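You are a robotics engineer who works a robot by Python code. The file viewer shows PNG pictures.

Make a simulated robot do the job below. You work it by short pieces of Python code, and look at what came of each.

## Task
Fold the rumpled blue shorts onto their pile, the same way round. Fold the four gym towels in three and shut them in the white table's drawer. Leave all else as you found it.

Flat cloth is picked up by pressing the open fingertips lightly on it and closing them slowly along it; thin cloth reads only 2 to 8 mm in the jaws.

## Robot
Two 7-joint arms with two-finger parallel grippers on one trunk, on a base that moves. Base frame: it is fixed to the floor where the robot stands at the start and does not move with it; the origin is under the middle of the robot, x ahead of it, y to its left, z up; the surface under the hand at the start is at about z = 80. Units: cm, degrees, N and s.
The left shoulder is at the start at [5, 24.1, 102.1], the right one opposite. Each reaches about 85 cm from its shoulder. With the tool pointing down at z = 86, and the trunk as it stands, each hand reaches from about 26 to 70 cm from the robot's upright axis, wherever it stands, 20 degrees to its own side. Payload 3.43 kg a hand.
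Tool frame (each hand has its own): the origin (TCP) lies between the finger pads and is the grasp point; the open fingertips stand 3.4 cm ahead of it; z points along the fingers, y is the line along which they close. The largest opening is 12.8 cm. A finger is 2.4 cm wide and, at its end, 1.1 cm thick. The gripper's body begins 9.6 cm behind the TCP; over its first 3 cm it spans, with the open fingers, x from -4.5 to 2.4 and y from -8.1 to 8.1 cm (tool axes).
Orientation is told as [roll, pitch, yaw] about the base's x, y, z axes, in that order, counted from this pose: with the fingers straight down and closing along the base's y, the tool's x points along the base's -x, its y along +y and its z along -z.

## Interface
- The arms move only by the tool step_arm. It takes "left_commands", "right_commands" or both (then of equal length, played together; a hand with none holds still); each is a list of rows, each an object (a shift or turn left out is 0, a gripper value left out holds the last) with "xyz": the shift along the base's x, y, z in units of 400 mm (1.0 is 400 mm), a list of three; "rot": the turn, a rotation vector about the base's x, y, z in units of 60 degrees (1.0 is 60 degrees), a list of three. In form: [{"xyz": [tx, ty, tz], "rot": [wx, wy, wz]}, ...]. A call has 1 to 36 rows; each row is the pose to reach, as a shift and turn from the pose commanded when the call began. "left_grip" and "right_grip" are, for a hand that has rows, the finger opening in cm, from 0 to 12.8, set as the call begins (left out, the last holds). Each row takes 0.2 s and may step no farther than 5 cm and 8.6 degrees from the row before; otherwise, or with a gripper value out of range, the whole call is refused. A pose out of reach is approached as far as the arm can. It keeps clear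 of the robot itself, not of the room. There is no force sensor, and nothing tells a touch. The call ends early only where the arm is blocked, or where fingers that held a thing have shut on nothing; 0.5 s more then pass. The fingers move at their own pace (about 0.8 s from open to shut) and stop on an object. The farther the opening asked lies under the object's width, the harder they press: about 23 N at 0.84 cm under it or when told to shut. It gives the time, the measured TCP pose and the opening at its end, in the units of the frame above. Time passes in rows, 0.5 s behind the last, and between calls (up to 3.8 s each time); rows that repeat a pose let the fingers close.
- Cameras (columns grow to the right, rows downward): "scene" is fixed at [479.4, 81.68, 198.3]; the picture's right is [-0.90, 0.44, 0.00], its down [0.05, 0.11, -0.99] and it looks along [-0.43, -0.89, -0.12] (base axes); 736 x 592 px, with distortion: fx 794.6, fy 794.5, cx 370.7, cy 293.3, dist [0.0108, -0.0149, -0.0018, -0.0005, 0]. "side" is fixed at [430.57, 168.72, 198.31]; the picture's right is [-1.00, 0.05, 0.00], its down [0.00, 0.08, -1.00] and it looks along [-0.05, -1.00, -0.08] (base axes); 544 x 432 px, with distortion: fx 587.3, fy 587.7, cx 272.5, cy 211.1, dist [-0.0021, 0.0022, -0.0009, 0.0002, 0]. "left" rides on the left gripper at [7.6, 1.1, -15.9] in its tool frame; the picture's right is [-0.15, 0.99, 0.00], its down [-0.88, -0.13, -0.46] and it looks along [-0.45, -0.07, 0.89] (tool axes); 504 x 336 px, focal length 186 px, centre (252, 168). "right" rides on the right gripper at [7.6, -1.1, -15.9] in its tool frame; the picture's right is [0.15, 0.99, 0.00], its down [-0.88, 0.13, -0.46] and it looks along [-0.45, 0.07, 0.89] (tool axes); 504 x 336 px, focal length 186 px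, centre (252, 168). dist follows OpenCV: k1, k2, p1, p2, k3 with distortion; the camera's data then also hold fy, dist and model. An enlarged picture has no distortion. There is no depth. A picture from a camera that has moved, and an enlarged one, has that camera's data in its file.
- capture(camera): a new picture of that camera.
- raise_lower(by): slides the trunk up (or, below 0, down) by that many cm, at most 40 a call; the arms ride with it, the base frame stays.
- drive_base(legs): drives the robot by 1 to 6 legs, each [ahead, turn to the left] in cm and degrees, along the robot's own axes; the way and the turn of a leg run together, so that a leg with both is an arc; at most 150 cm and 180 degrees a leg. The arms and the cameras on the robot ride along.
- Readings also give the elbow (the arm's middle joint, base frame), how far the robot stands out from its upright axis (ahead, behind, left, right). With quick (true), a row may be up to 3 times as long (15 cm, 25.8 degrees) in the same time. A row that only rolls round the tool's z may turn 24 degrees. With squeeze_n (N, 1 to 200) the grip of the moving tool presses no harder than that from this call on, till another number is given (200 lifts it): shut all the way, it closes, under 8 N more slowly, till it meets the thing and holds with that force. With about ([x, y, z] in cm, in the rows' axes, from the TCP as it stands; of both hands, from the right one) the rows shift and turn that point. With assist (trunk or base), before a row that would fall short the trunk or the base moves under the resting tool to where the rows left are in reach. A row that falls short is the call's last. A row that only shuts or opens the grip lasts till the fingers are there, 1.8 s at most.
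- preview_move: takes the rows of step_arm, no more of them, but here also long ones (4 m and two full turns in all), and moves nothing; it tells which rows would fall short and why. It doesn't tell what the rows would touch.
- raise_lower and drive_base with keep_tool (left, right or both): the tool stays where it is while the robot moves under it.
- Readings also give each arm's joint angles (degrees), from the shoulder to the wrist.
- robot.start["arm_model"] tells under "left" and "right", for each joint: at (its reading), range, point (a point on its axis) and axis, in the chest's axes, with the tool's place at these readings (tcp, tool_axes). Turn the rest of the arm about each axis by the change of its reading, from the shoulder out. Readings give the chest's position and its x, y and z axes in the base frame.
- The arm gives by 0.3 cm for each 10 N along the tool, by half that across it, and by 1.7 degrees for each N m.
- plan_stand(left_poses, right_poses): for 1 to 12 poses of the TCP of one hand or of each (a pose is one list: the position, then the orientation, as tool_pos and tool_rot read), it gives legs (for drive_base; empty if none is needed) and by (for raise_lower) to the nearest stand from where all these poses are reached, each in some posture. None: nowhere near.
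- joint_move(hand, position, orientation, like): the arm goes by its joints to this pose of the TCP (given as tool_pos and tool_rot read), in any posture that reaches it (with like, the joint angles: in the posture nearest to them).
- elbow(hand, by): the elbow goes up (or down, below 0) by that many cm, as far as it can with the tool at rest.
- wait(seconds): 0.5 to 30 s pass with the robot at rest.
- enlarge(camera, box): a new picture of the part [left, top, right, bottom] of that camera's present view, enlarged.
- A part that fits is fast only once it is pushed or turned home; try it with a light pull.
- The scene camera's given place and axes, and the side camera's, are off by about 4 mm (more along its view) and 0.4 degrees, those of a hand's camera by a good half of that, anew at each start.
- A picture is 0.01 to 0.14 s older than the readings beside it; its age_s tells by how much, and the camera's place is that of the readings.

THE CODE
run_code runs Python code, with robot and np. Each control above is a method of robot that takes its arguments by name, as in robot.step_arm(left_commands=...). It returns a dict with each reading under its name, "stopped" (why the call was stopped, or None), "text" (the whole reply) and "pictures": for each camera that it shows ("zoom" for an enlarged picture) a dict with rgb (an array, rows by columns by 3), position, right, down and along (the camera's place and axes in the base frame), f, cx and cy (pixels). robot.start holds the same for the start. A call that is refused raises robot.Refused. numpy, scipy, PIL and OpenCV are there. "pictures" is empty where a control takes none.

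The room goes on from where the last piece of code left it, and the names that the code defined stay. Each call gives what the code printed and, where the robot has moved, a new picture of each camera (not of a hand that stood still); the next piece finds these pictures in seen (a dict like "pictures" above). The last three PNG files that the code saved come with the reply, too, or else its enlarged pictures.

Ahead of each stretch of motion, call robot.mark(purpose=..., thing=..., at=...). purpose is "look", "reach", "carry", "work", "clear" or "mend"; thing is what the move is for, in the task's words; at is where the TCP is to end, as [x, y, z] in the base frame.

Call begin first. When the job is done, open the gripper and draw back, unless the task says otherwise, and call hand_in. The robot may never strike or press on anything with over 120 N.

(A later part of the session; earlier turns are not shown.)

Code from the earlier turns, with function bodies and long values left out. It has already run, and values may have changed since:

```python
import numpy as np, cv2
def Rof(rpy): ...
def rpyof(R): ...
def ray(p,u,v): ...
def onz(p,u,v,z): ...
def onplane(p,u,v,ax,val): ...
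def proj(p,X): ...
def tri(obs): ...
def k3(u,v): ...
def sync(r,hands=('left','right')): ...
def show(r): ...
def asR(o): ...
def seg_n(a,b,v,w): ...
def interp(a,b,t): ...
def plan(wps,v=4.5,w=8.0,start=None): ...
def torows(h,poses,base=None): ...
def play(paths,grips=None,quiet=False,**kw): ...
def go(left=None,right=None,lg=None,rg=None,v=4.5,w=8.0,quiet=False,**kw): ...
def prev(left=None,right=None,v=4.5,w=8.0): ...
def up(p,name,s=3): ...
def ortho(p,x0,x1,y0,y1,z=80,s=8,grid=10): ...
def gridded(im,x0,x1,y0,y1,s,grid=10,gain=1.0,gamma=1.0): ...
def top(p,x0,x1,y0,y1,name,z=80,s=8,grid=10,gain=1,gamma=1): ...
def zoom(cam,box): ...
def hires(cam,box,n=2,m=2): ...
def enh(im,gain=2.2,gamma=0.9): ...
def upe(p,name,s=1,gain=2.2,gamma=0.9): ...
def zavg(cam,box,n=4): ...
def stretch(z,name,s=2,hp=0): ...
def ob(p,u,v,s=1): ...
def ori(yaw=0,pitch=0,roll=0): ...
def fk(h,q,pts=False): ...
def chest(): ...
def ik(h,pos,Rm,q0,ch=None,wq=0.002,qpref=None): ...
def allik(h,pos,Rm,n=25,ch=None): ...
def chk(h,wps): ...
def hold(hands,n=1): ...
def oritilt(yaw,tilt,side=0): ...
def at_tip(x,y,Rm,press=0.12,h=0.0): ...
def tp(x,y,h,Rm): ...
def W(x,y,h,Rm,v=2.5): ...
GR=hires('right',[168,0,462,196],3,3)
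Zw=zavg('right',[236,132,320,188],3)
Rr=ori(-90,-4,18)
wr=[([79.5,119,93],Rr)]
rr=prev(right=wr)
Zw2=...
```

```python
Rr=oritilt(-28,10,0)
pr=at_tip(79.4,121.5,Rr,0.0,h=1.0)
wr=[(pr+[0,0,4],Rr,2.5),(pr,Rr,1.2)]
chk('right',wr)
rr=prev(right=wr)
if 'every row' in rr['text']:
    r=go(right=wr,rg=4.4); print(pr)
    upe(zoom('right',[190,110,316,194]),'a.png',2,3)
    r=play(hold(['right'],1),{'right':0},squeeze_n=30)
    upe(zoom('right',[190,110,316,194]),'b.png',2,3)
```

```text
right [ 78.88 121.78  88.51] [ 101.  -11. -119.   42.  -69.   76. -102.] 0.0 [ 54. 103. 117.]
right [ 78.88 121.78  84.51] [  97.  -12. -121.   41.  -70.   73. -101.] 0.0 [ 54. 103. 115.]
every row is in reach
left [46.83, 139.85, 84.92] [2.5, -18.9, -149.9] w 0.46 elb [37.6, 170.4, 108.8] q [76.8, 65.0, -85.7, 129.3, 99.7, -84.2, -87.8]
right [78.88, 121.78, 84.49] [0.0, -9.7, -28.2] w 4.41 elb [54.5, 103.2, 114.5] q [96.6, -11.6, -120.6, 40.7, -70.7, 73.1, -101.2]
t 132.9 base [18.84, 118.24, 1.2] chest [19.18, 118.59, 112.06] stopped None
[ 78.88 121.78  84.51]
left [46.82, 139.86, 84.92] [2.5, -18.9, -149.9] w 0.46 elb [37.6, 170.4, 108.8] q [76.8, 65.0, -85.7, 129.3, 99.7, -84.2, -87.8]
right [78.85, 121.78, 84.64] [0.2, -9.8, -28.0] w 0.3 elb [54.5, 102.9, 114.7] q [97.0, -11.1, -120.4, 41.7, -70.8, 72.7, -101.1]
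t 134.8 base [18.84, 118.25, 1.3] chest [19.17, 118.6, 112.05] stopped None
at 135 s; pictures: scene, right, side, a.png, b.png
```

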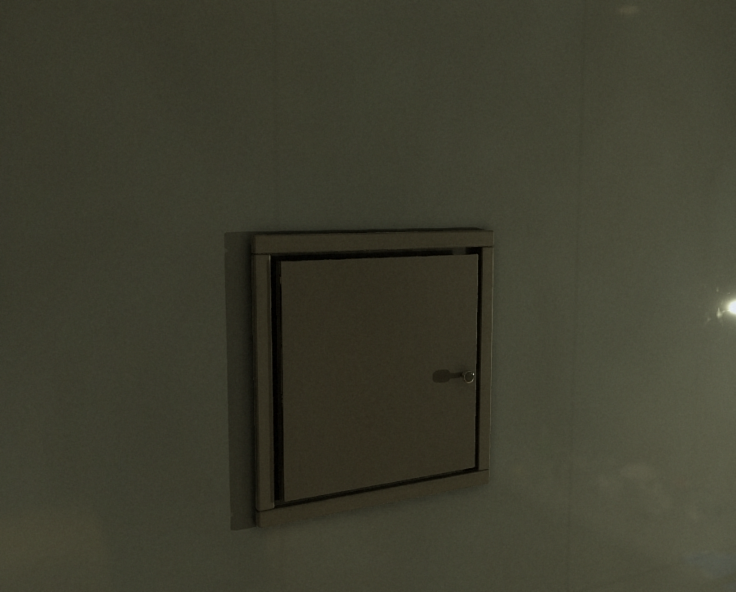

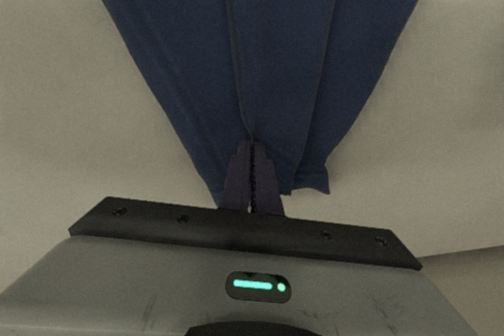

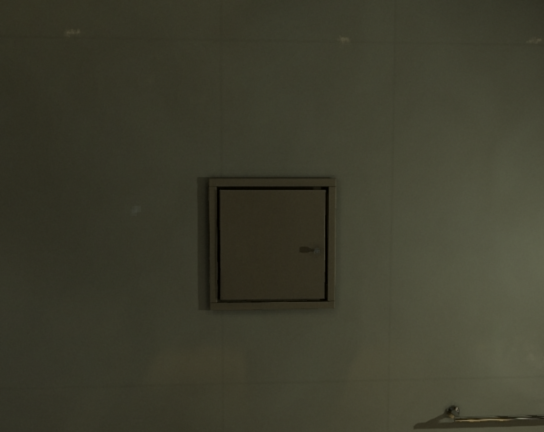

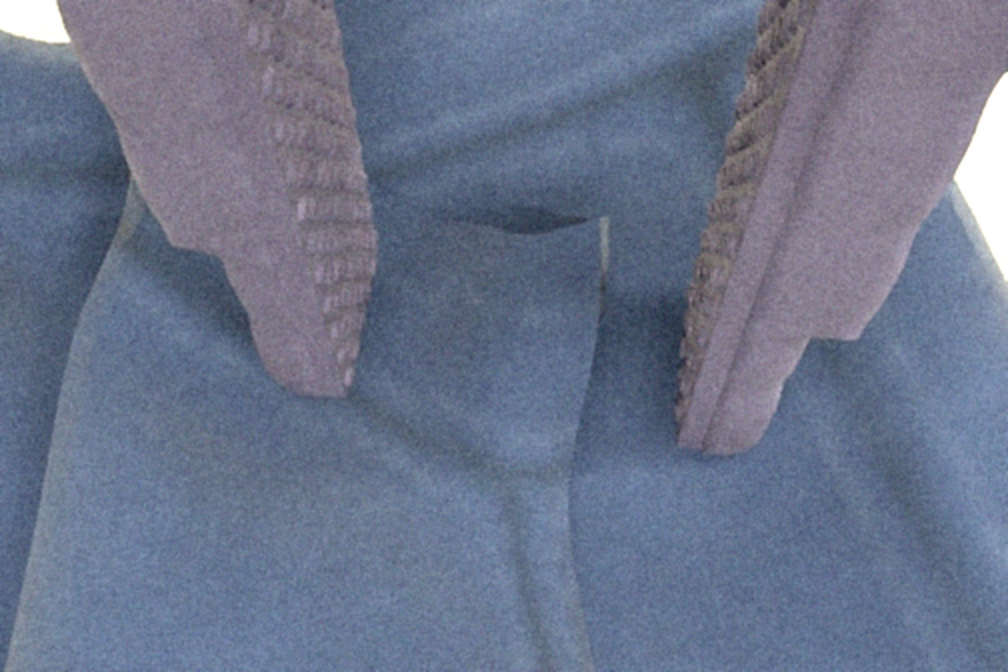

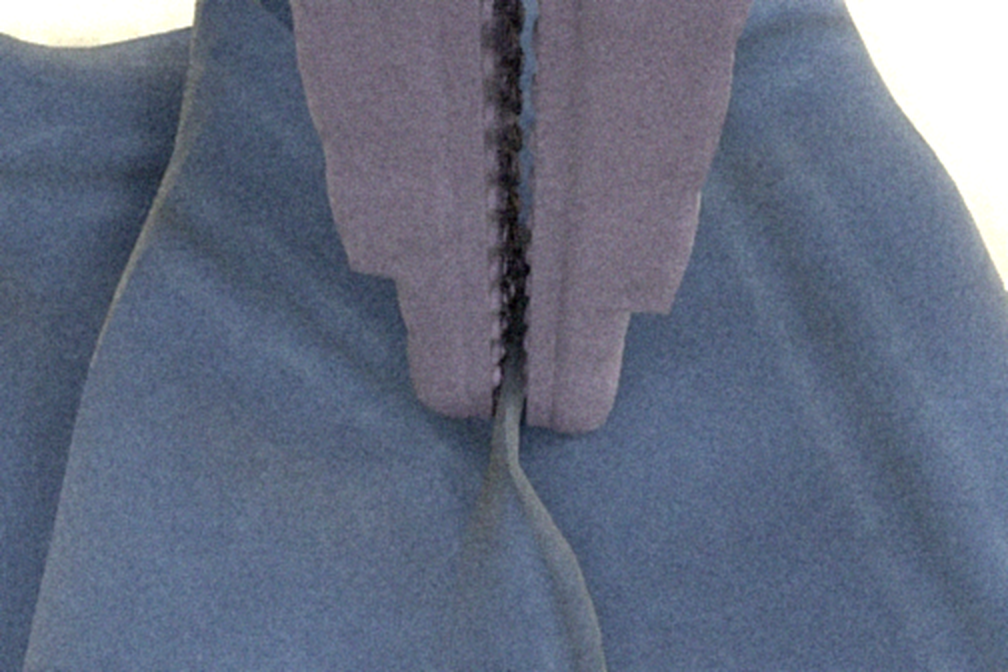

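```python
robot.mark(purpose='work',thing='blue shorts (fold leg onto leg)',at=[84,127,85])
wl=[W(46.2,137,7,ori(-150,14,-10),2),W(46.5,126,18,ori(-165,8,-6)),W(46.8,112,21.5,ori(-180,3,0))]
wr=[W(80.5,121,6,oritilt(-20,13,0)),W(83,117,13,oritilt(-5,17,0)),W(84.6,110,15.3,oritilt(0,17,0))]
chk('left',wl);chk('right',wr)
rr=prev(left=wl,right=wr)
if 'every row' in rr['text']:
    r=go(left=wl,right=wr,squeeze_n=200)
    F={h:robot.capture(camera=h)['pictures'][h] for h in ('left','right')}
    upe(F['left'],'a.png',2.5,2.4);upe(F['right'],'b.png',2.5,2.6)
```

```text
left [ 47.02 137.57  90.25] [ 84.  60. -82. 131. 106. -90. -81.] 0.0 [ 40. 169. 111.]
left [ 46.97 126.35 101.35] [101.  32. -75. 123. 117. -95. -71.] 0.0 [ 50. 158. 118.]
left [ 46.98 112.   104.9 ] [110.  -1. -77.  99. 115. -99. -77.] 0.0 [ 53. 141. 123.]
right [ 79.78 121.26  89.31] [ 103.   -9. -119.   46.  -72.   73. -107.] 0.0 [ 54. 102. 118.]
right [ 82.01 117.09  96.25] [ 110.    1. -116.   55.  -73.   72. -123.] 0.0 [ 54.  96. 122.]
right [ 83.61 110.    98.55] [ 112.   11. -115.   59.  -73.   72. -135.] 0.0 [ 54.  91. 123.]
every row is in reach
left [47.02, 111.9, 104.85] [0.3, -2.9, -180.0] w 0.42 elb [52.8, 141.1, 122.5] q [108.8, -0.8, -75.8, 99.0, 113.9, -99.1, -76.8]
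right [83.59, 110.02, 98.57] [-0.2, -17.2, -0.1] w 0.3 elb [53.6, 90.8, 122.7] q [111.8, 11.6, -114.1, 59.5, -74.1, 73.1, -134.1]
t 138.6 base [18.84, 118.25, 1.3] chest [19.18, 118.62, 112.0] stopped None
at 139 s; pictures: scene, right, left, side, a.png, b.png
```

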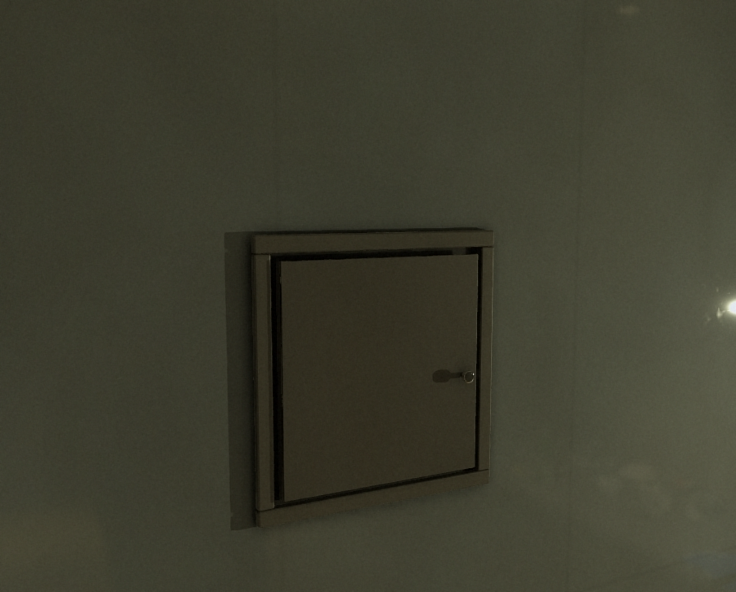

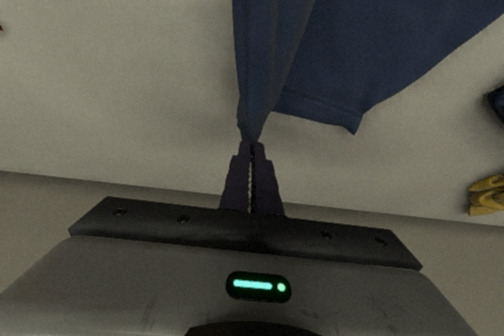

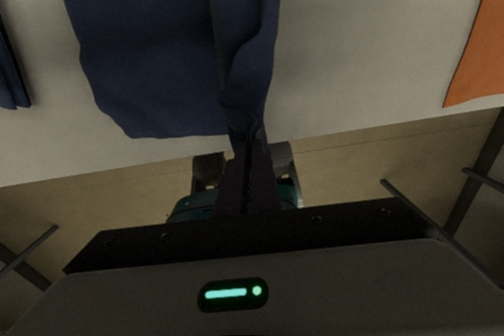

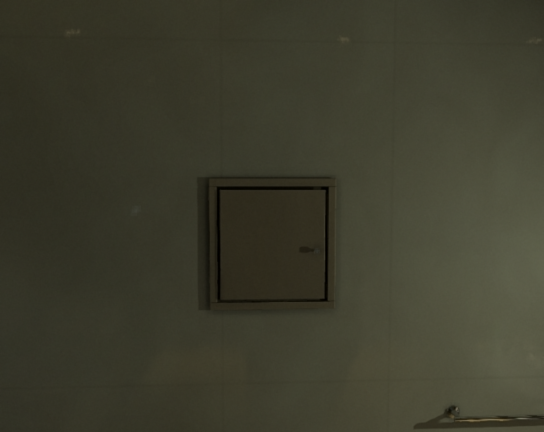

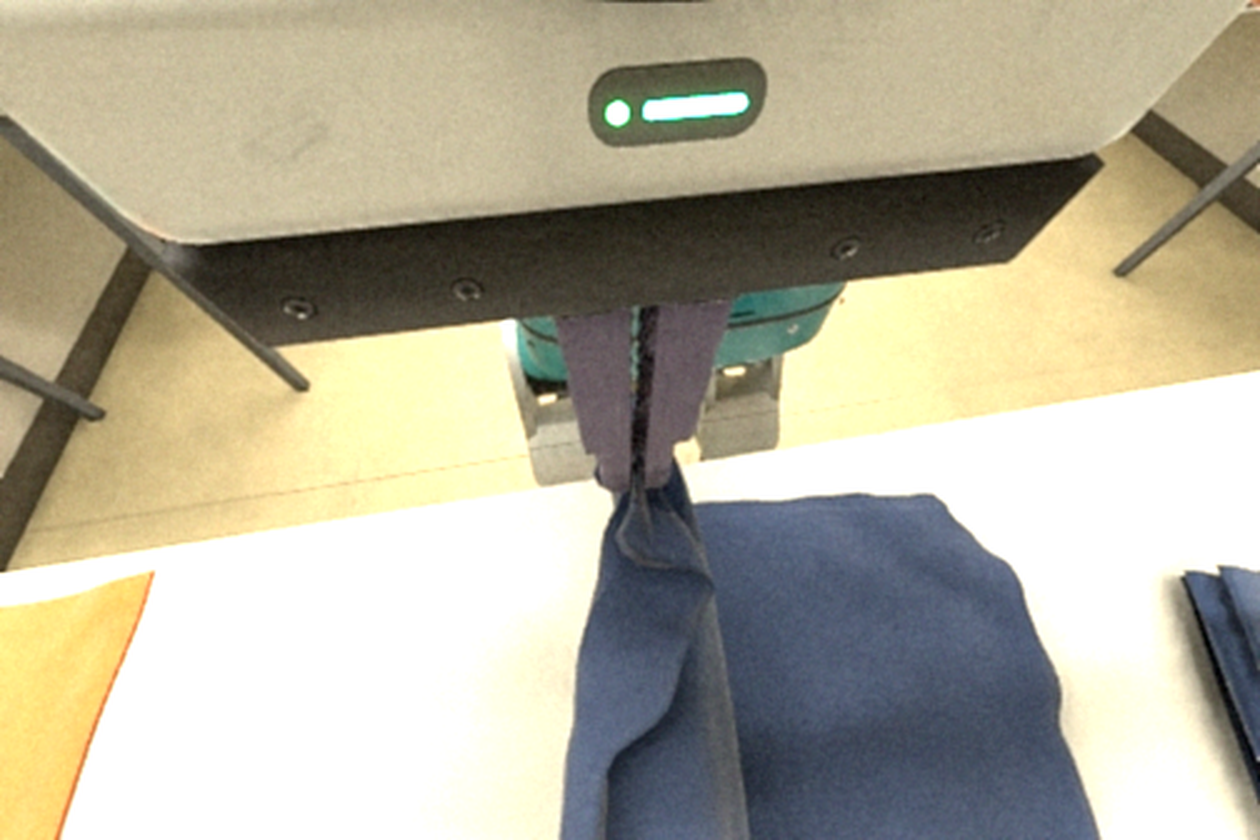

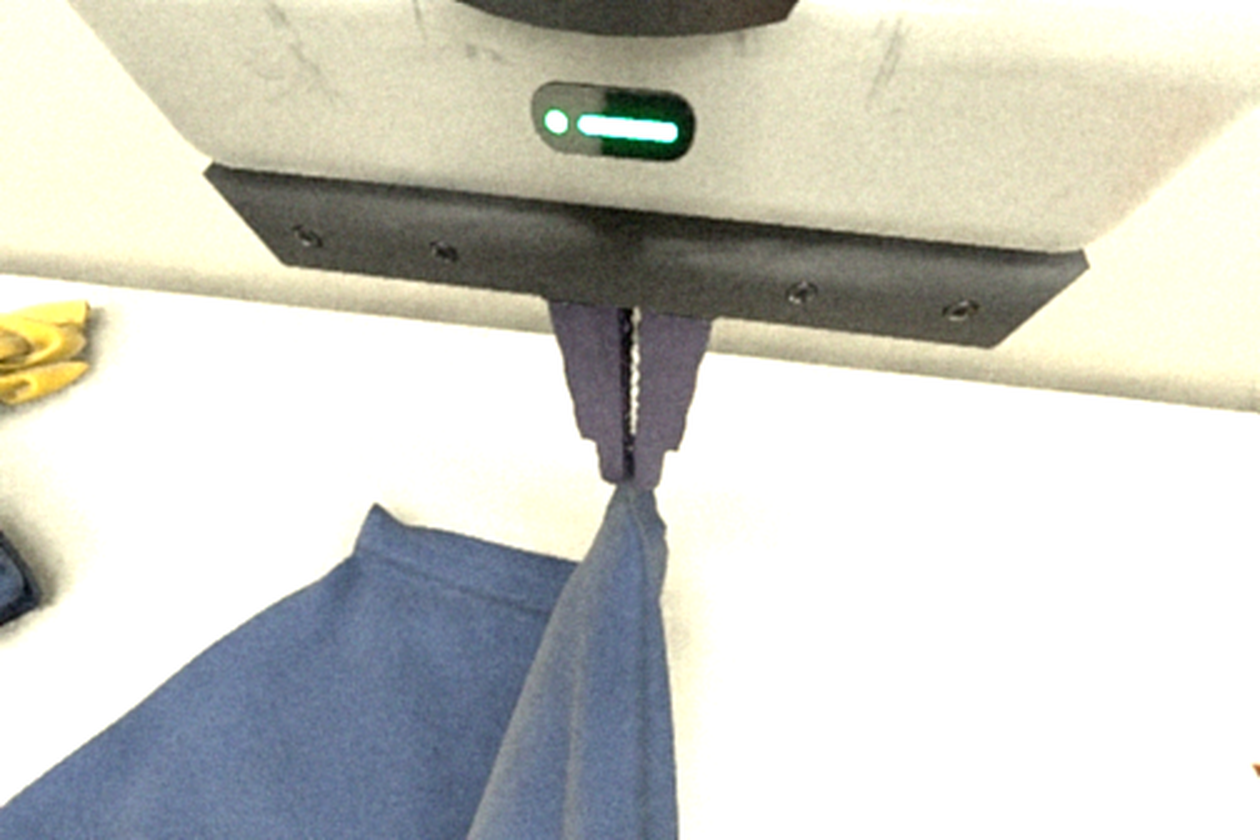

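```python
GL=hires('left',[42,0,336,196],2,2); GR=hires('right',[210,0,504,196],2,2)
top(GL,36,98,95,150,'a.png',z=80.4,s=16,grid=5,gain=2.8);top(GR,36,98,95,150,'b.png',z=80.4,s=16,grid=5,gain=2.6)
upe(hires('left',[168,0,336,168],2,3),'c.png',1,3.5)
```

```text
at 141 s; pictures: a.png, b.png, c.png
```

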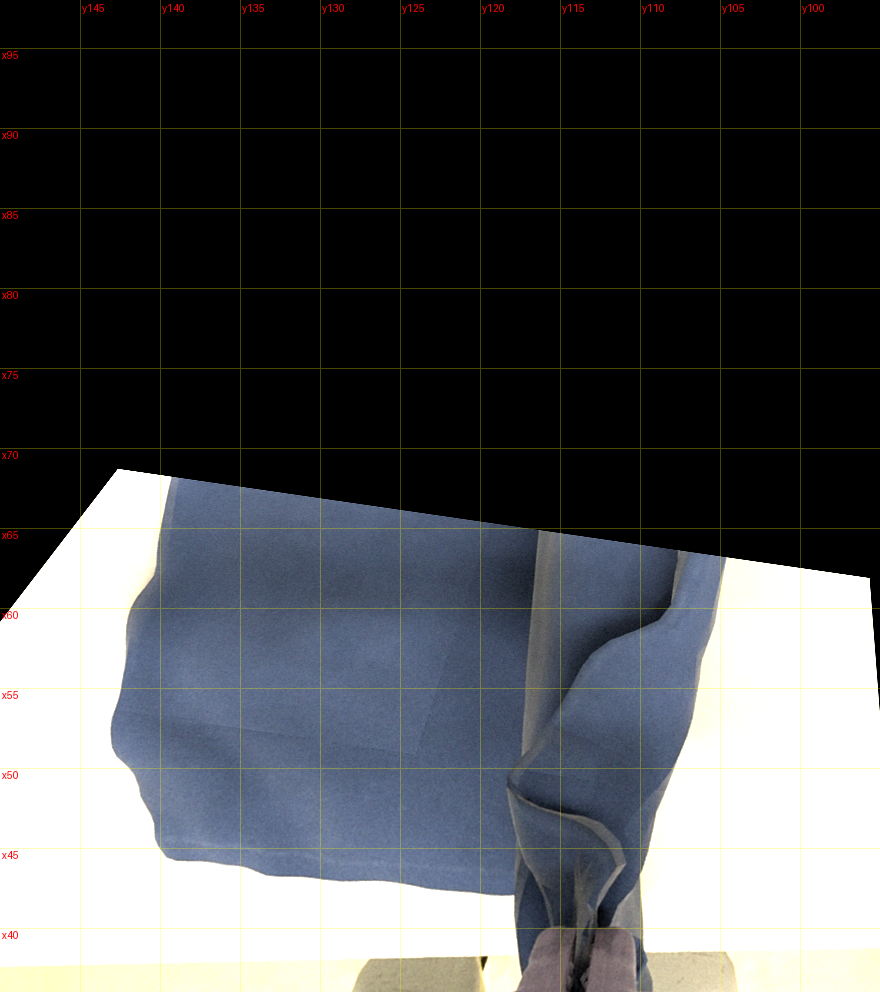

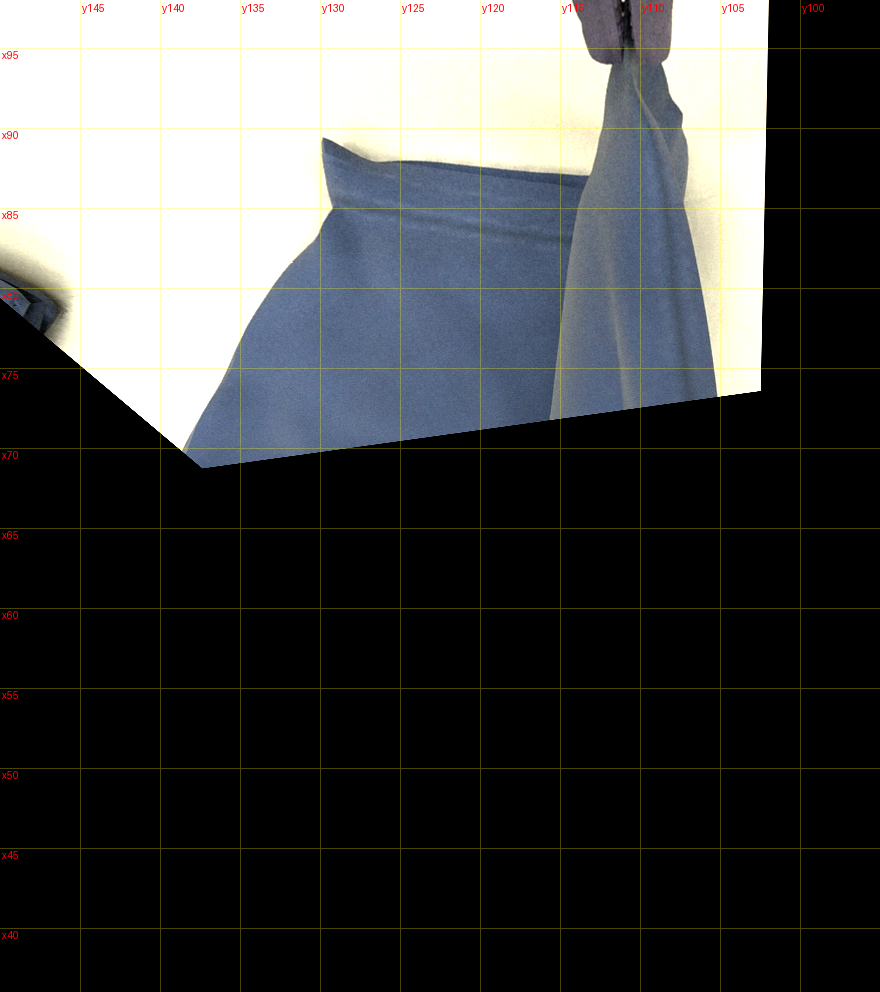

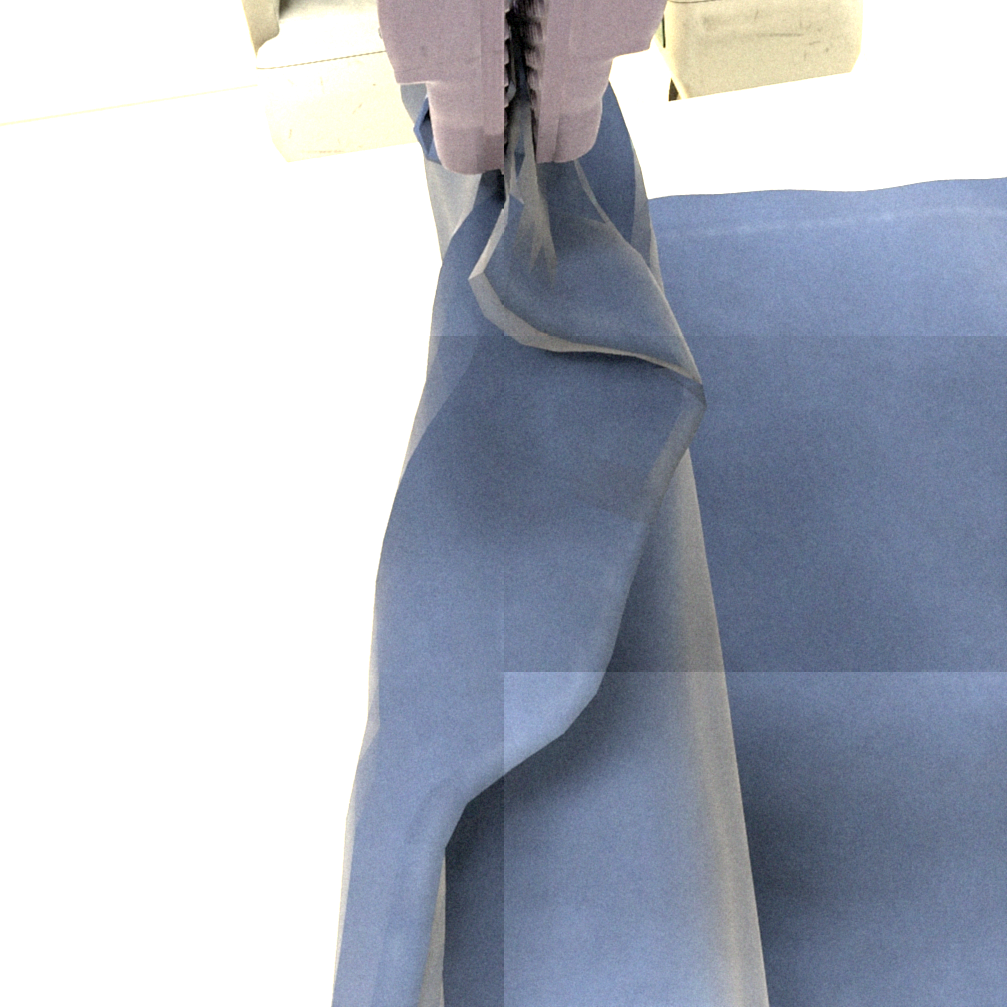

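```python
wl=[W(46.2,122.5,20,ori(-172,7,-6)),W(46.2,131.5,13,ori(-164,12,-12)),W(46.3,136.5,5.5,ori(-160,15,-16),2),W(46.3,137,1.6,ori(-160,15,-16),1.3)]
wr=[W(85,117,14,oritilt(5,20,0)),W(85.2,123.3,9.5,oritilt(10,24,0)),W(85.3,126.6,4.3,oritilt(12,27,0)),W(85.3,127,1.8,oritilt(12,27,0))]
chk('left',wl);chk('right',wr)
rr=prev(left=wl,right=wr)
if 'every row' in rr['text']:
    r=go(left=wl,right=wr)
    F={h:robot.capture(camera=h)['pictures'][h] for h in ('left','right')}
    upe(F['left'],'a.png',2.5,2.4);upe(F['right'],'b.png',2.5,2.6)
```

```text
left [ 46.61 122.85 103.36] [103.  24. -73. 119. 118. -97. -73.] 0.0 [ 52. 154. 119.]
left [ 46.91 132.19  96.25] [ 90.  49. -75. 130. 114. -92. -84.] 0.0 [ 45. 166. 113.]
left [ 47.18 137.41  88.66] [ 79.  63. -81. 129. 106. -85. -98.] 0.0 [ 39. 170. 109.]
left [ 47.18 137.91  84.76] [  75.   64.  -84.  128.  101.  -81. -101.] 0.0 [ 38. 170. 108.]
right [ 83.84 116.9   97.19] [ 109.    3. -113.   55.  -76.   70. -134.] 0.0 [ 54.  95. 122.]
right [ 83.84 123.06  92.61] [ 104.   -4. -115.   53.  -80.   62. -132.] 0.0 [ 55.  99. 119.]
right [ 83.79 126.28  87.33] [  99.   -9. -118.   50.  -85.   55. -129.] 0.0 [ 55. 102. 116.]
right [ 83.79 126.68  84.83] [  96.  -10. -120.   48.  -86.   53. -128.] 0.0 [ 55. 102. 114.]
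every row is in reach
left [47.23, 137.67, 85.02] [11.2, -18.7, -164.1] w 0.46 elb [37.9, 170.0, 107.5] q [71.5, 63.6, -80.3, 128.8, 99.8, -82.1, -100.5]
right [83.59, 126.79, 84.96] [0.3, -27.0, 12.0] w 0.3 elb [54.7, 102.3, 114.3] q [96.1, -9.9, -119.3, 48.3, -86.2, 53.3, -128.0]
t 145.2 base [18.83, 118.24, 1.2] chest [19.12, 118.57, 112.08] stopped None
at 145 s; pictures: scene, right, left, side, a.png, b.png
```

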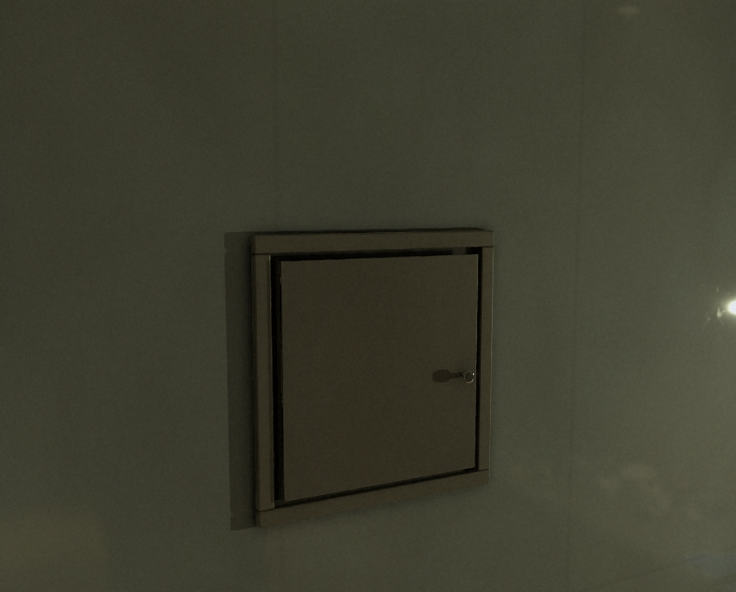

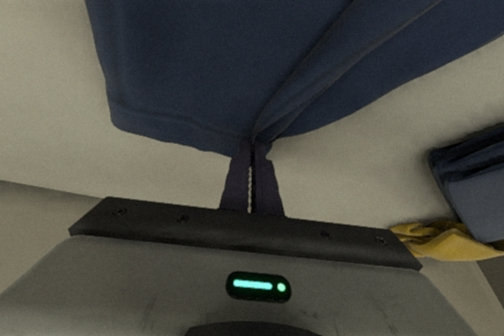

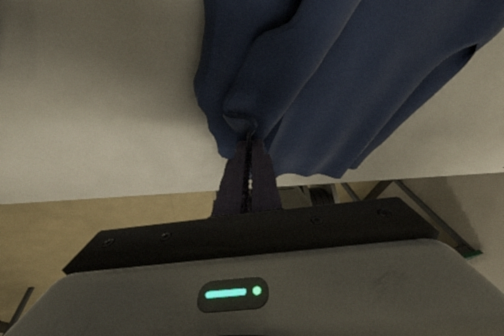

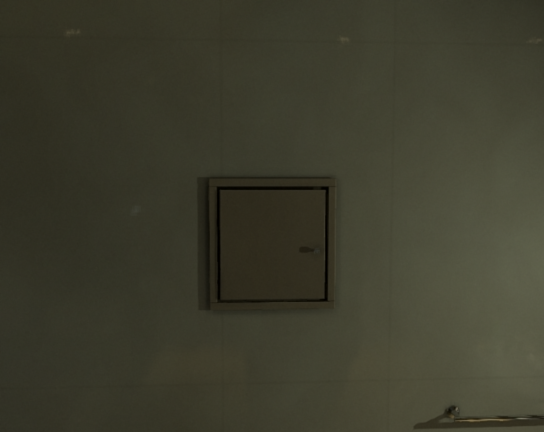

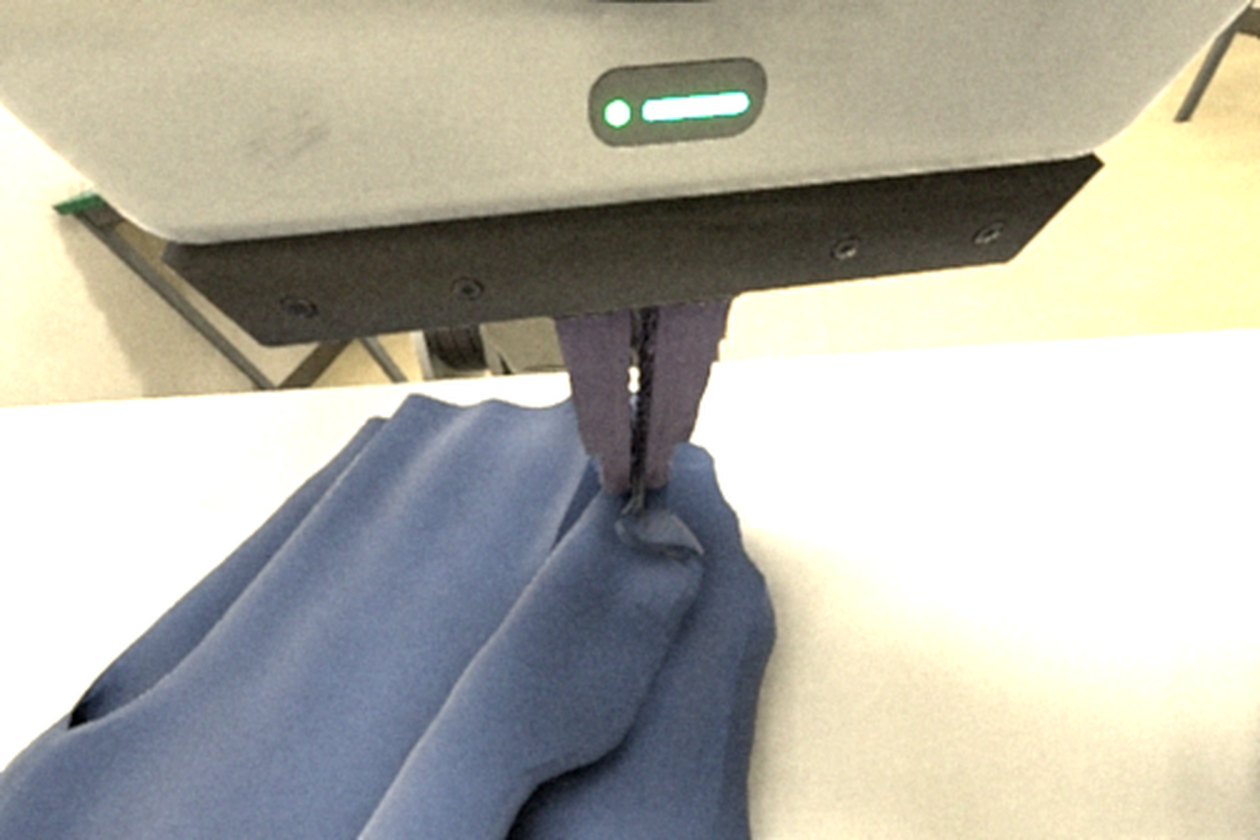

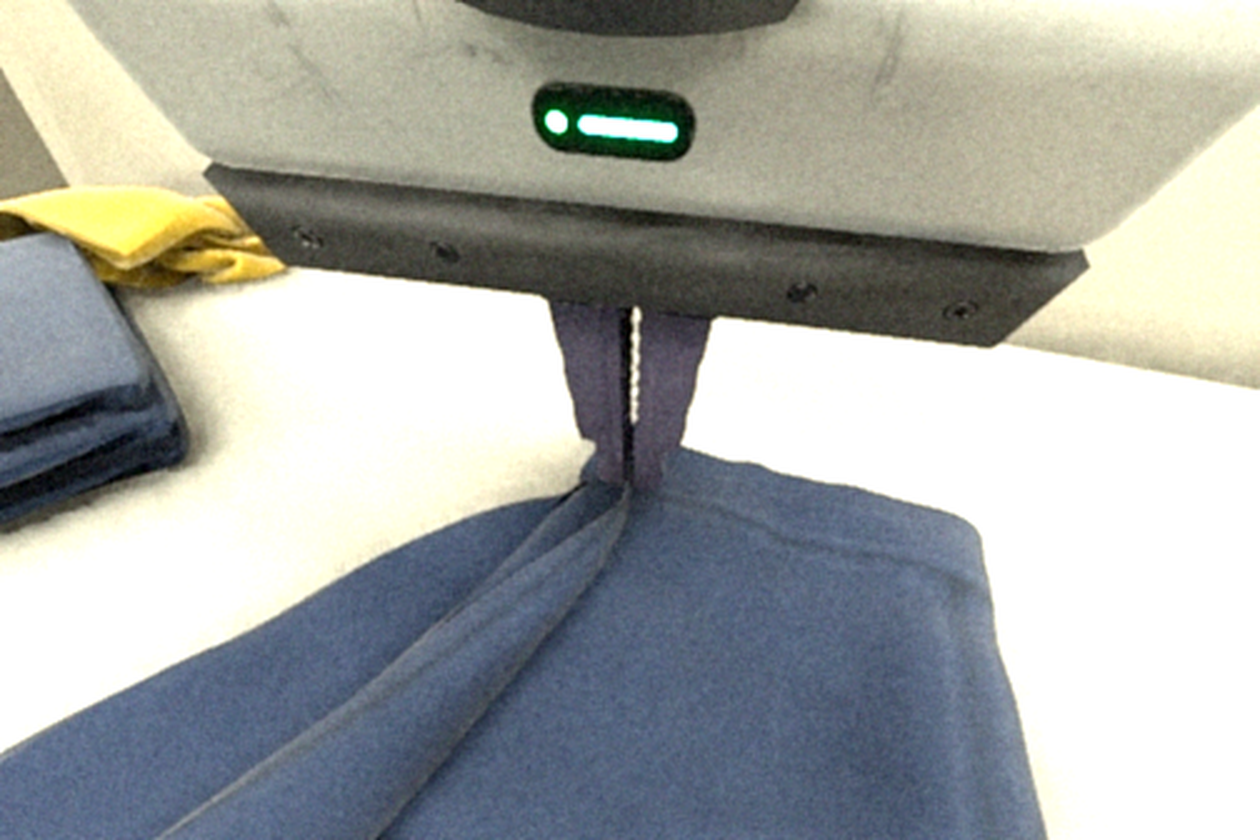

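```python
robot.mark(purpose='clear',thing='blue shorts',at=[62,112,110])
r=play(hold(['left','right'],1),{'left':4,'right':3.5},quiet=True)
wl=[([47.5,138.5,91],ori(-160,14,-14),2),([62,139,102],ori(-175,0,-4))]
wr=[([84,127,90],oritilt(12,26,0),2),([60,110,112],oritilt(0,5,0))]
chk('left',wl);chk('right',wr)
r=go(left=wl,right=wr,lg=6,rg=9)
GL=hires('left',[168,0,462,196],2,2); GR=hires('right',[168,0,462,196],3,3)
top(GL,36,98,100,155,'a.png',z=80.8,s=18,grid=5,gain=2.8);top(GR,36,98,100,155,'b.png',z=80.8,s=18,grid=5,gain=2.8)
```

```text
left [ 47.5 138.5  91. ] [ 79.  63. -76. 130. 108. -90. -96.] 0.0 [ 38. 170. 110.]
left [ 62 139 102] [  97.   45.  -74.  104.  102. -106. -115.] 0.0 [ 46. 164. 115.]
right [ 84 127  90] [ 100.  -10. -116.   46.  -82.   59. -133.] 0.0 [ 54. 103. 116.]
right [ 60 110 112] [ 136.   26. -104.   97.  -53.   92. -113.] 0.0 [ 45.  83. 132.]
left [61.94, 138.95, 101.95] [4.2, -0.5, -174.9] w 6.04 elb [45.8, 164.3, 116.3] q [99.3, 46.0, -77.2, 104.1, 103.8, -103.5, -114.9]
right [59.97, 109.98, 111.97] [0.0, -5.1, 0.3] w 8.97 elb [44.9, 83.0, 132.6] q [136.9, 26.4, -105.4, 97.1, -52.9, 90.9, -113.2]
t 149.8 base [18.84, 118.24, 1.2] chest [19.17, 118.61, 112.1] stopped None
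at 150 s; pictures: scene, right, left, side, a.png, b.png
```

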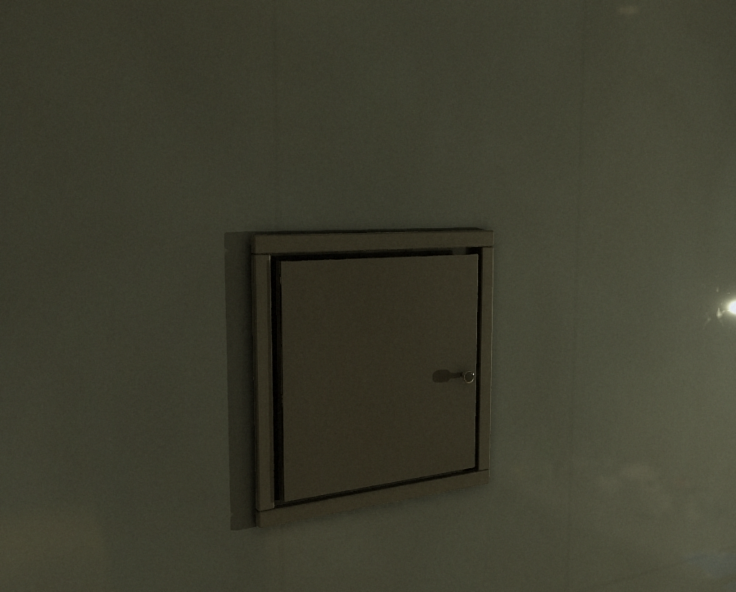

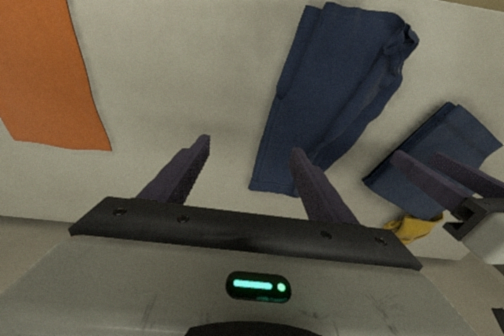

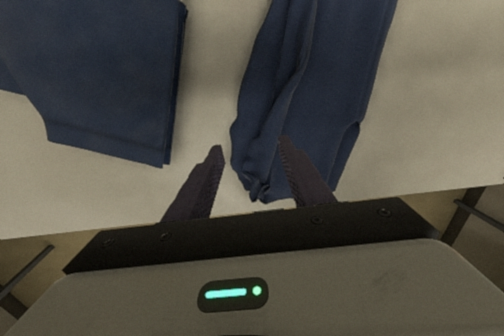

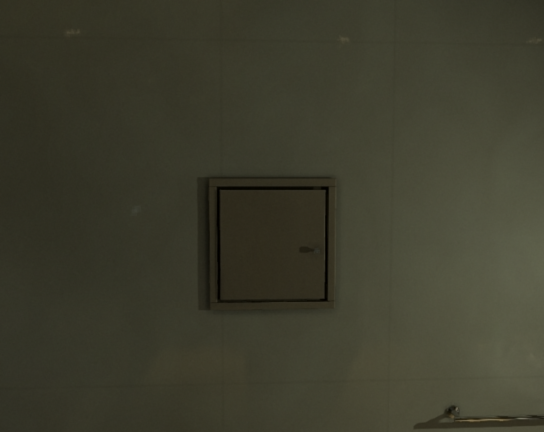

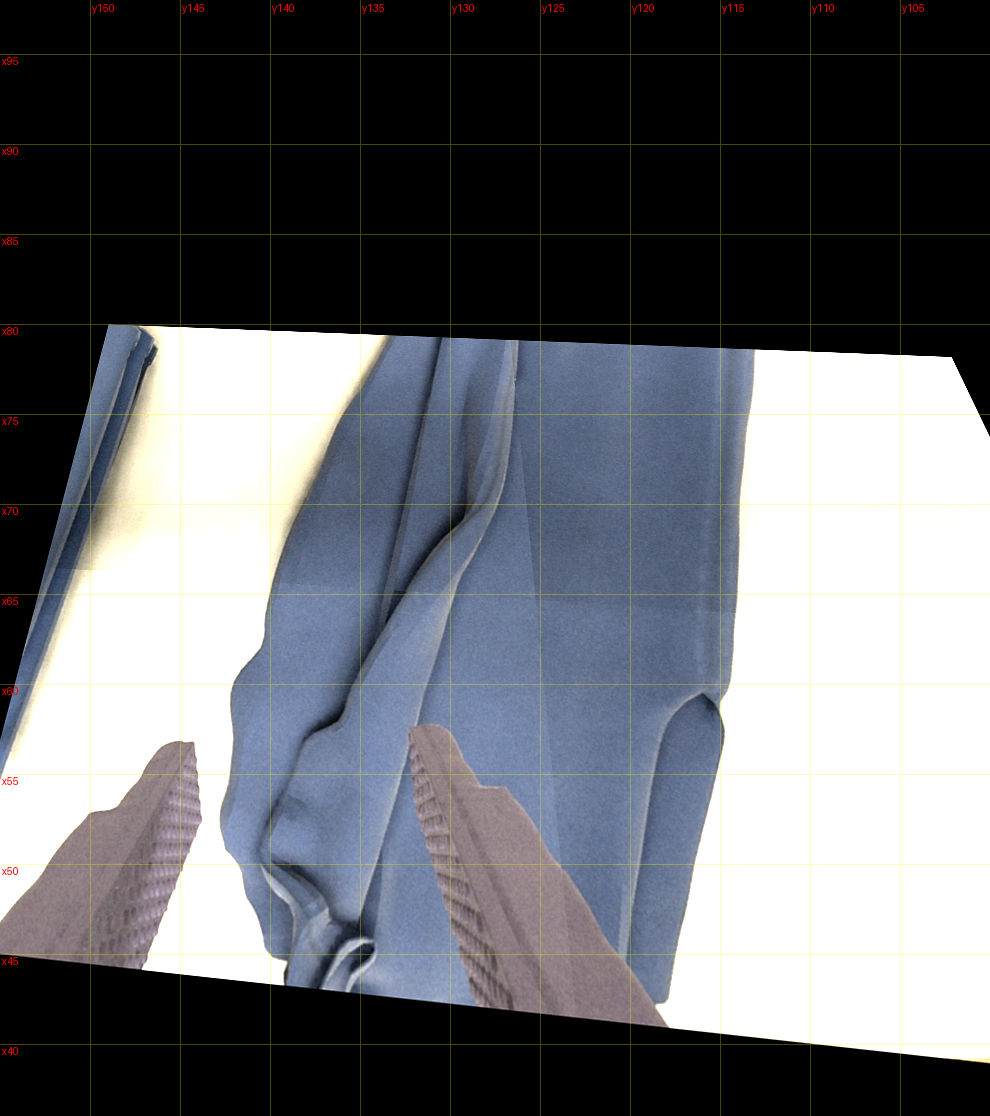

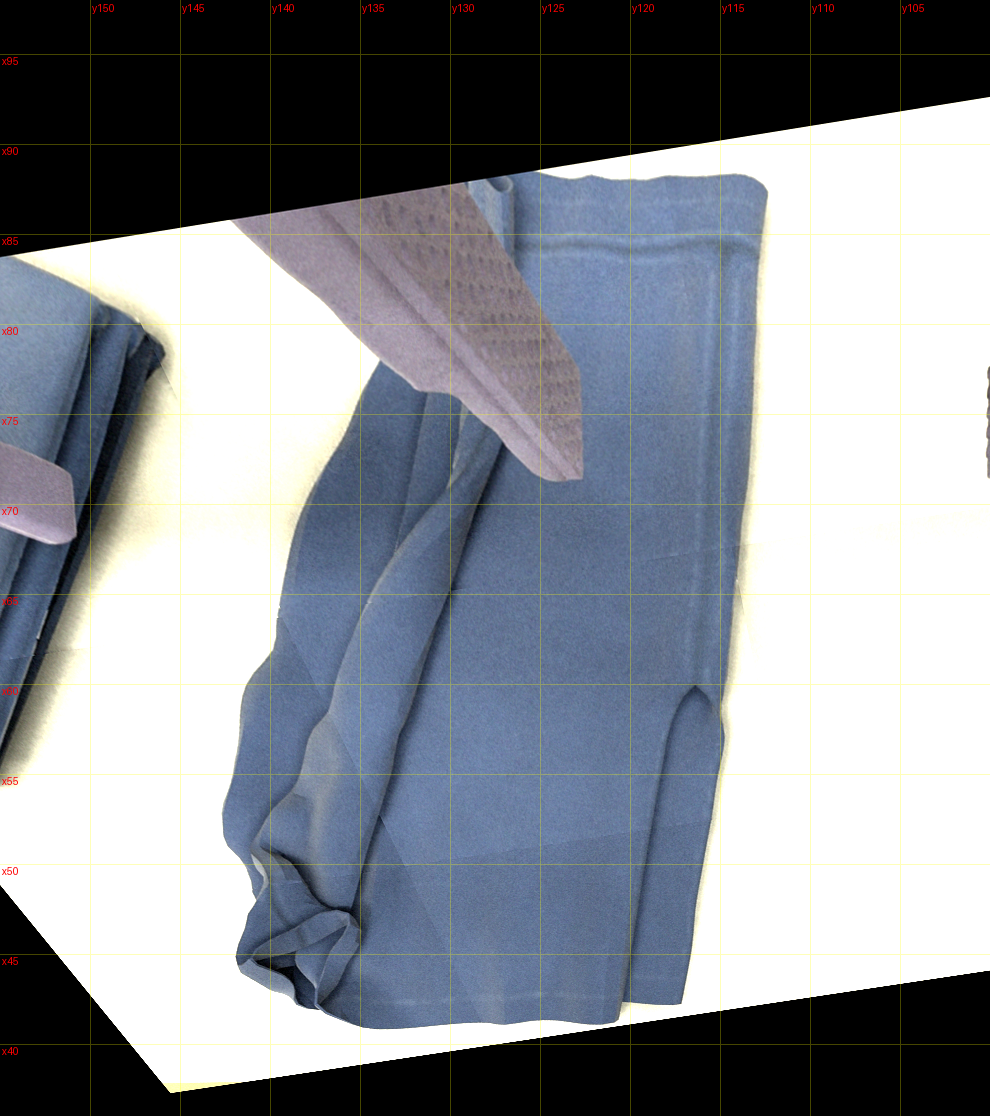

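```python
HLs=hires('left',[210,40,336,208],2,3); upe(HLs,'a.png',1,3.2)
HRs=hires('right',[330,10,456,136],2,3); upe(HRs,'b.png',1,3.2)
```

```text
at 150 s; pictures: a.png, b.png
```

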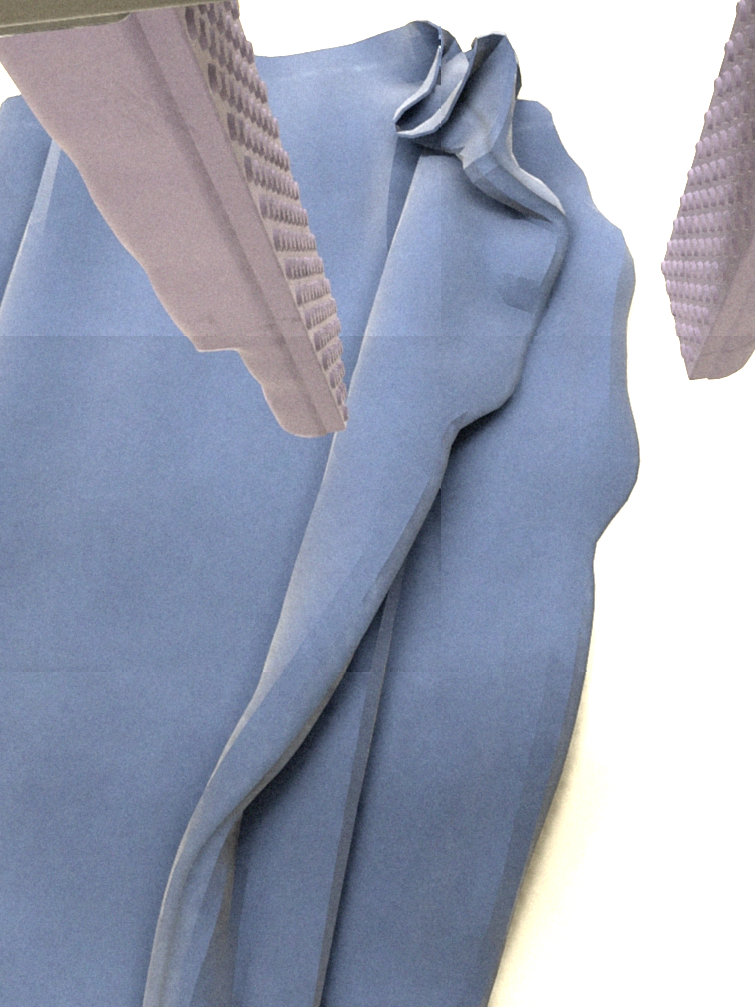

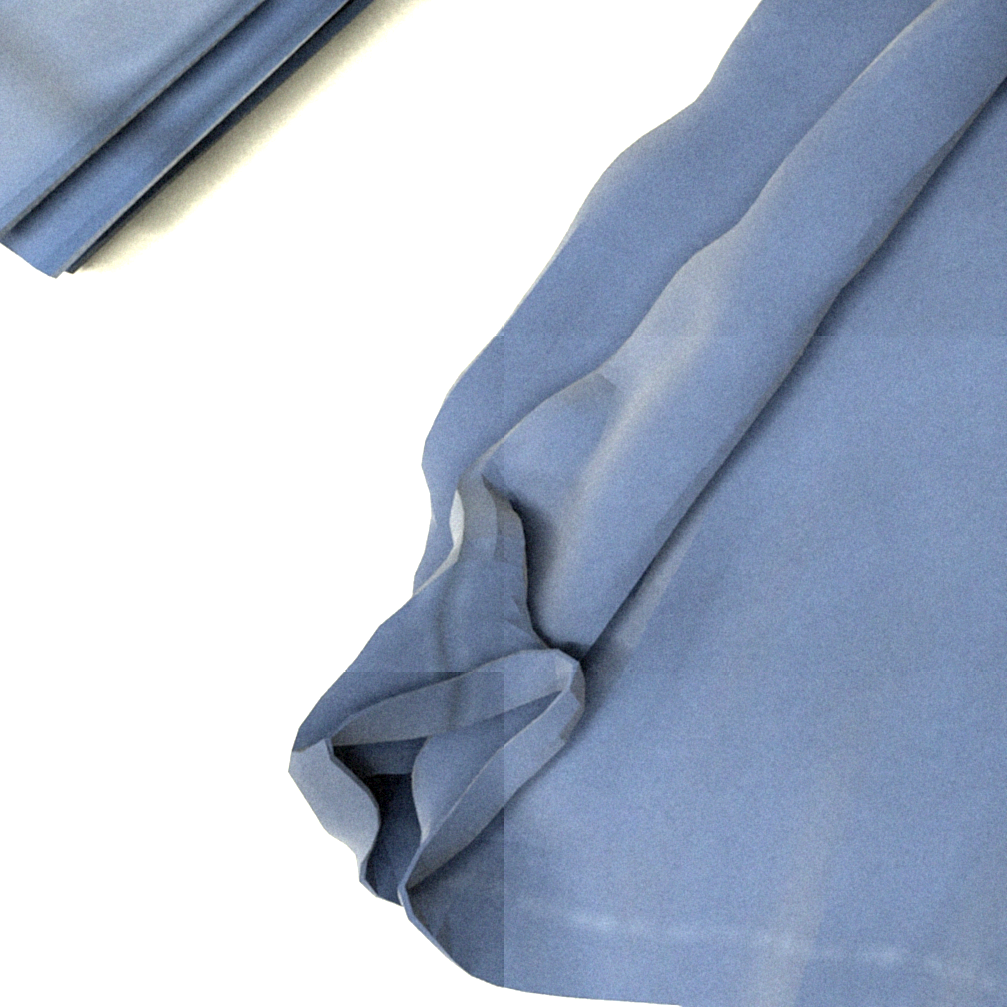

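```python
robot.mark(purpose='mend',thing='blue shorts (draw the pleat out of the outer seam)',at=[55.8,142.5,85])
Rl=ori(-170,0,0)
pl=at_tip(55.8,137.7,Rl,0.0,h=0.6)
wl=[(pl+[0,0,4],Rl,3.5),(pl,Rl,1.3)]
r=go(left=wl,lg=3.8); print(pl)
upe(zoom('left',[190,100,316,184]),'a.png',2,3.3)
r=play(hold(['left'],1),{'left':0},squeeze_n=30)
upe(zoom('left',[190,100,316,184]),'b.png',2,3.3)
```

```text
left [55.74, 137.63, 84.09] [0.0, 0.0, -169.8] w 3.84 elb [44.6, 165.5, 109.0] q [82.1, 49.4, -89.6, 122.6, 82.7, -88.1, -97.8]
right [59.97, 109.99, 111.98] [0.0, -5.1, 0.3] w 8.97 elb [44.91, 83.0, 132.5] q [137.0, 26.3, -105.3, 96.8, -52.8, 91.1, -113.3]
t 151.9 base [18.84, 118.25, 1.3] chest [19.16, 118.61, 111.93] stopped None
[ 55.8 137.7  84. ]
left [55.73, 137.59, 83.99] [0.0, 0.0, -169.8] w 0.27 elb [44.6, 165.5, 108.9] q [82.0, 49.4, -89.6, 122.7, 82.5, -88.0, -97.7]
right [59.98, 109.98, 111.97] [0.0, -5.1, 0.3] w 8.97 elb [44.91, 83.0, 132.5] q [137.0, 26.3, -105.3, 96.8, -52.8, 91.1, -113.3]
t 157.3 base [18.84, 118.24, 1.2] chest [19.18, 118.6, 111.92] stopped None
at 157 s; pictures: scene, left, side, a.png, b.png
```

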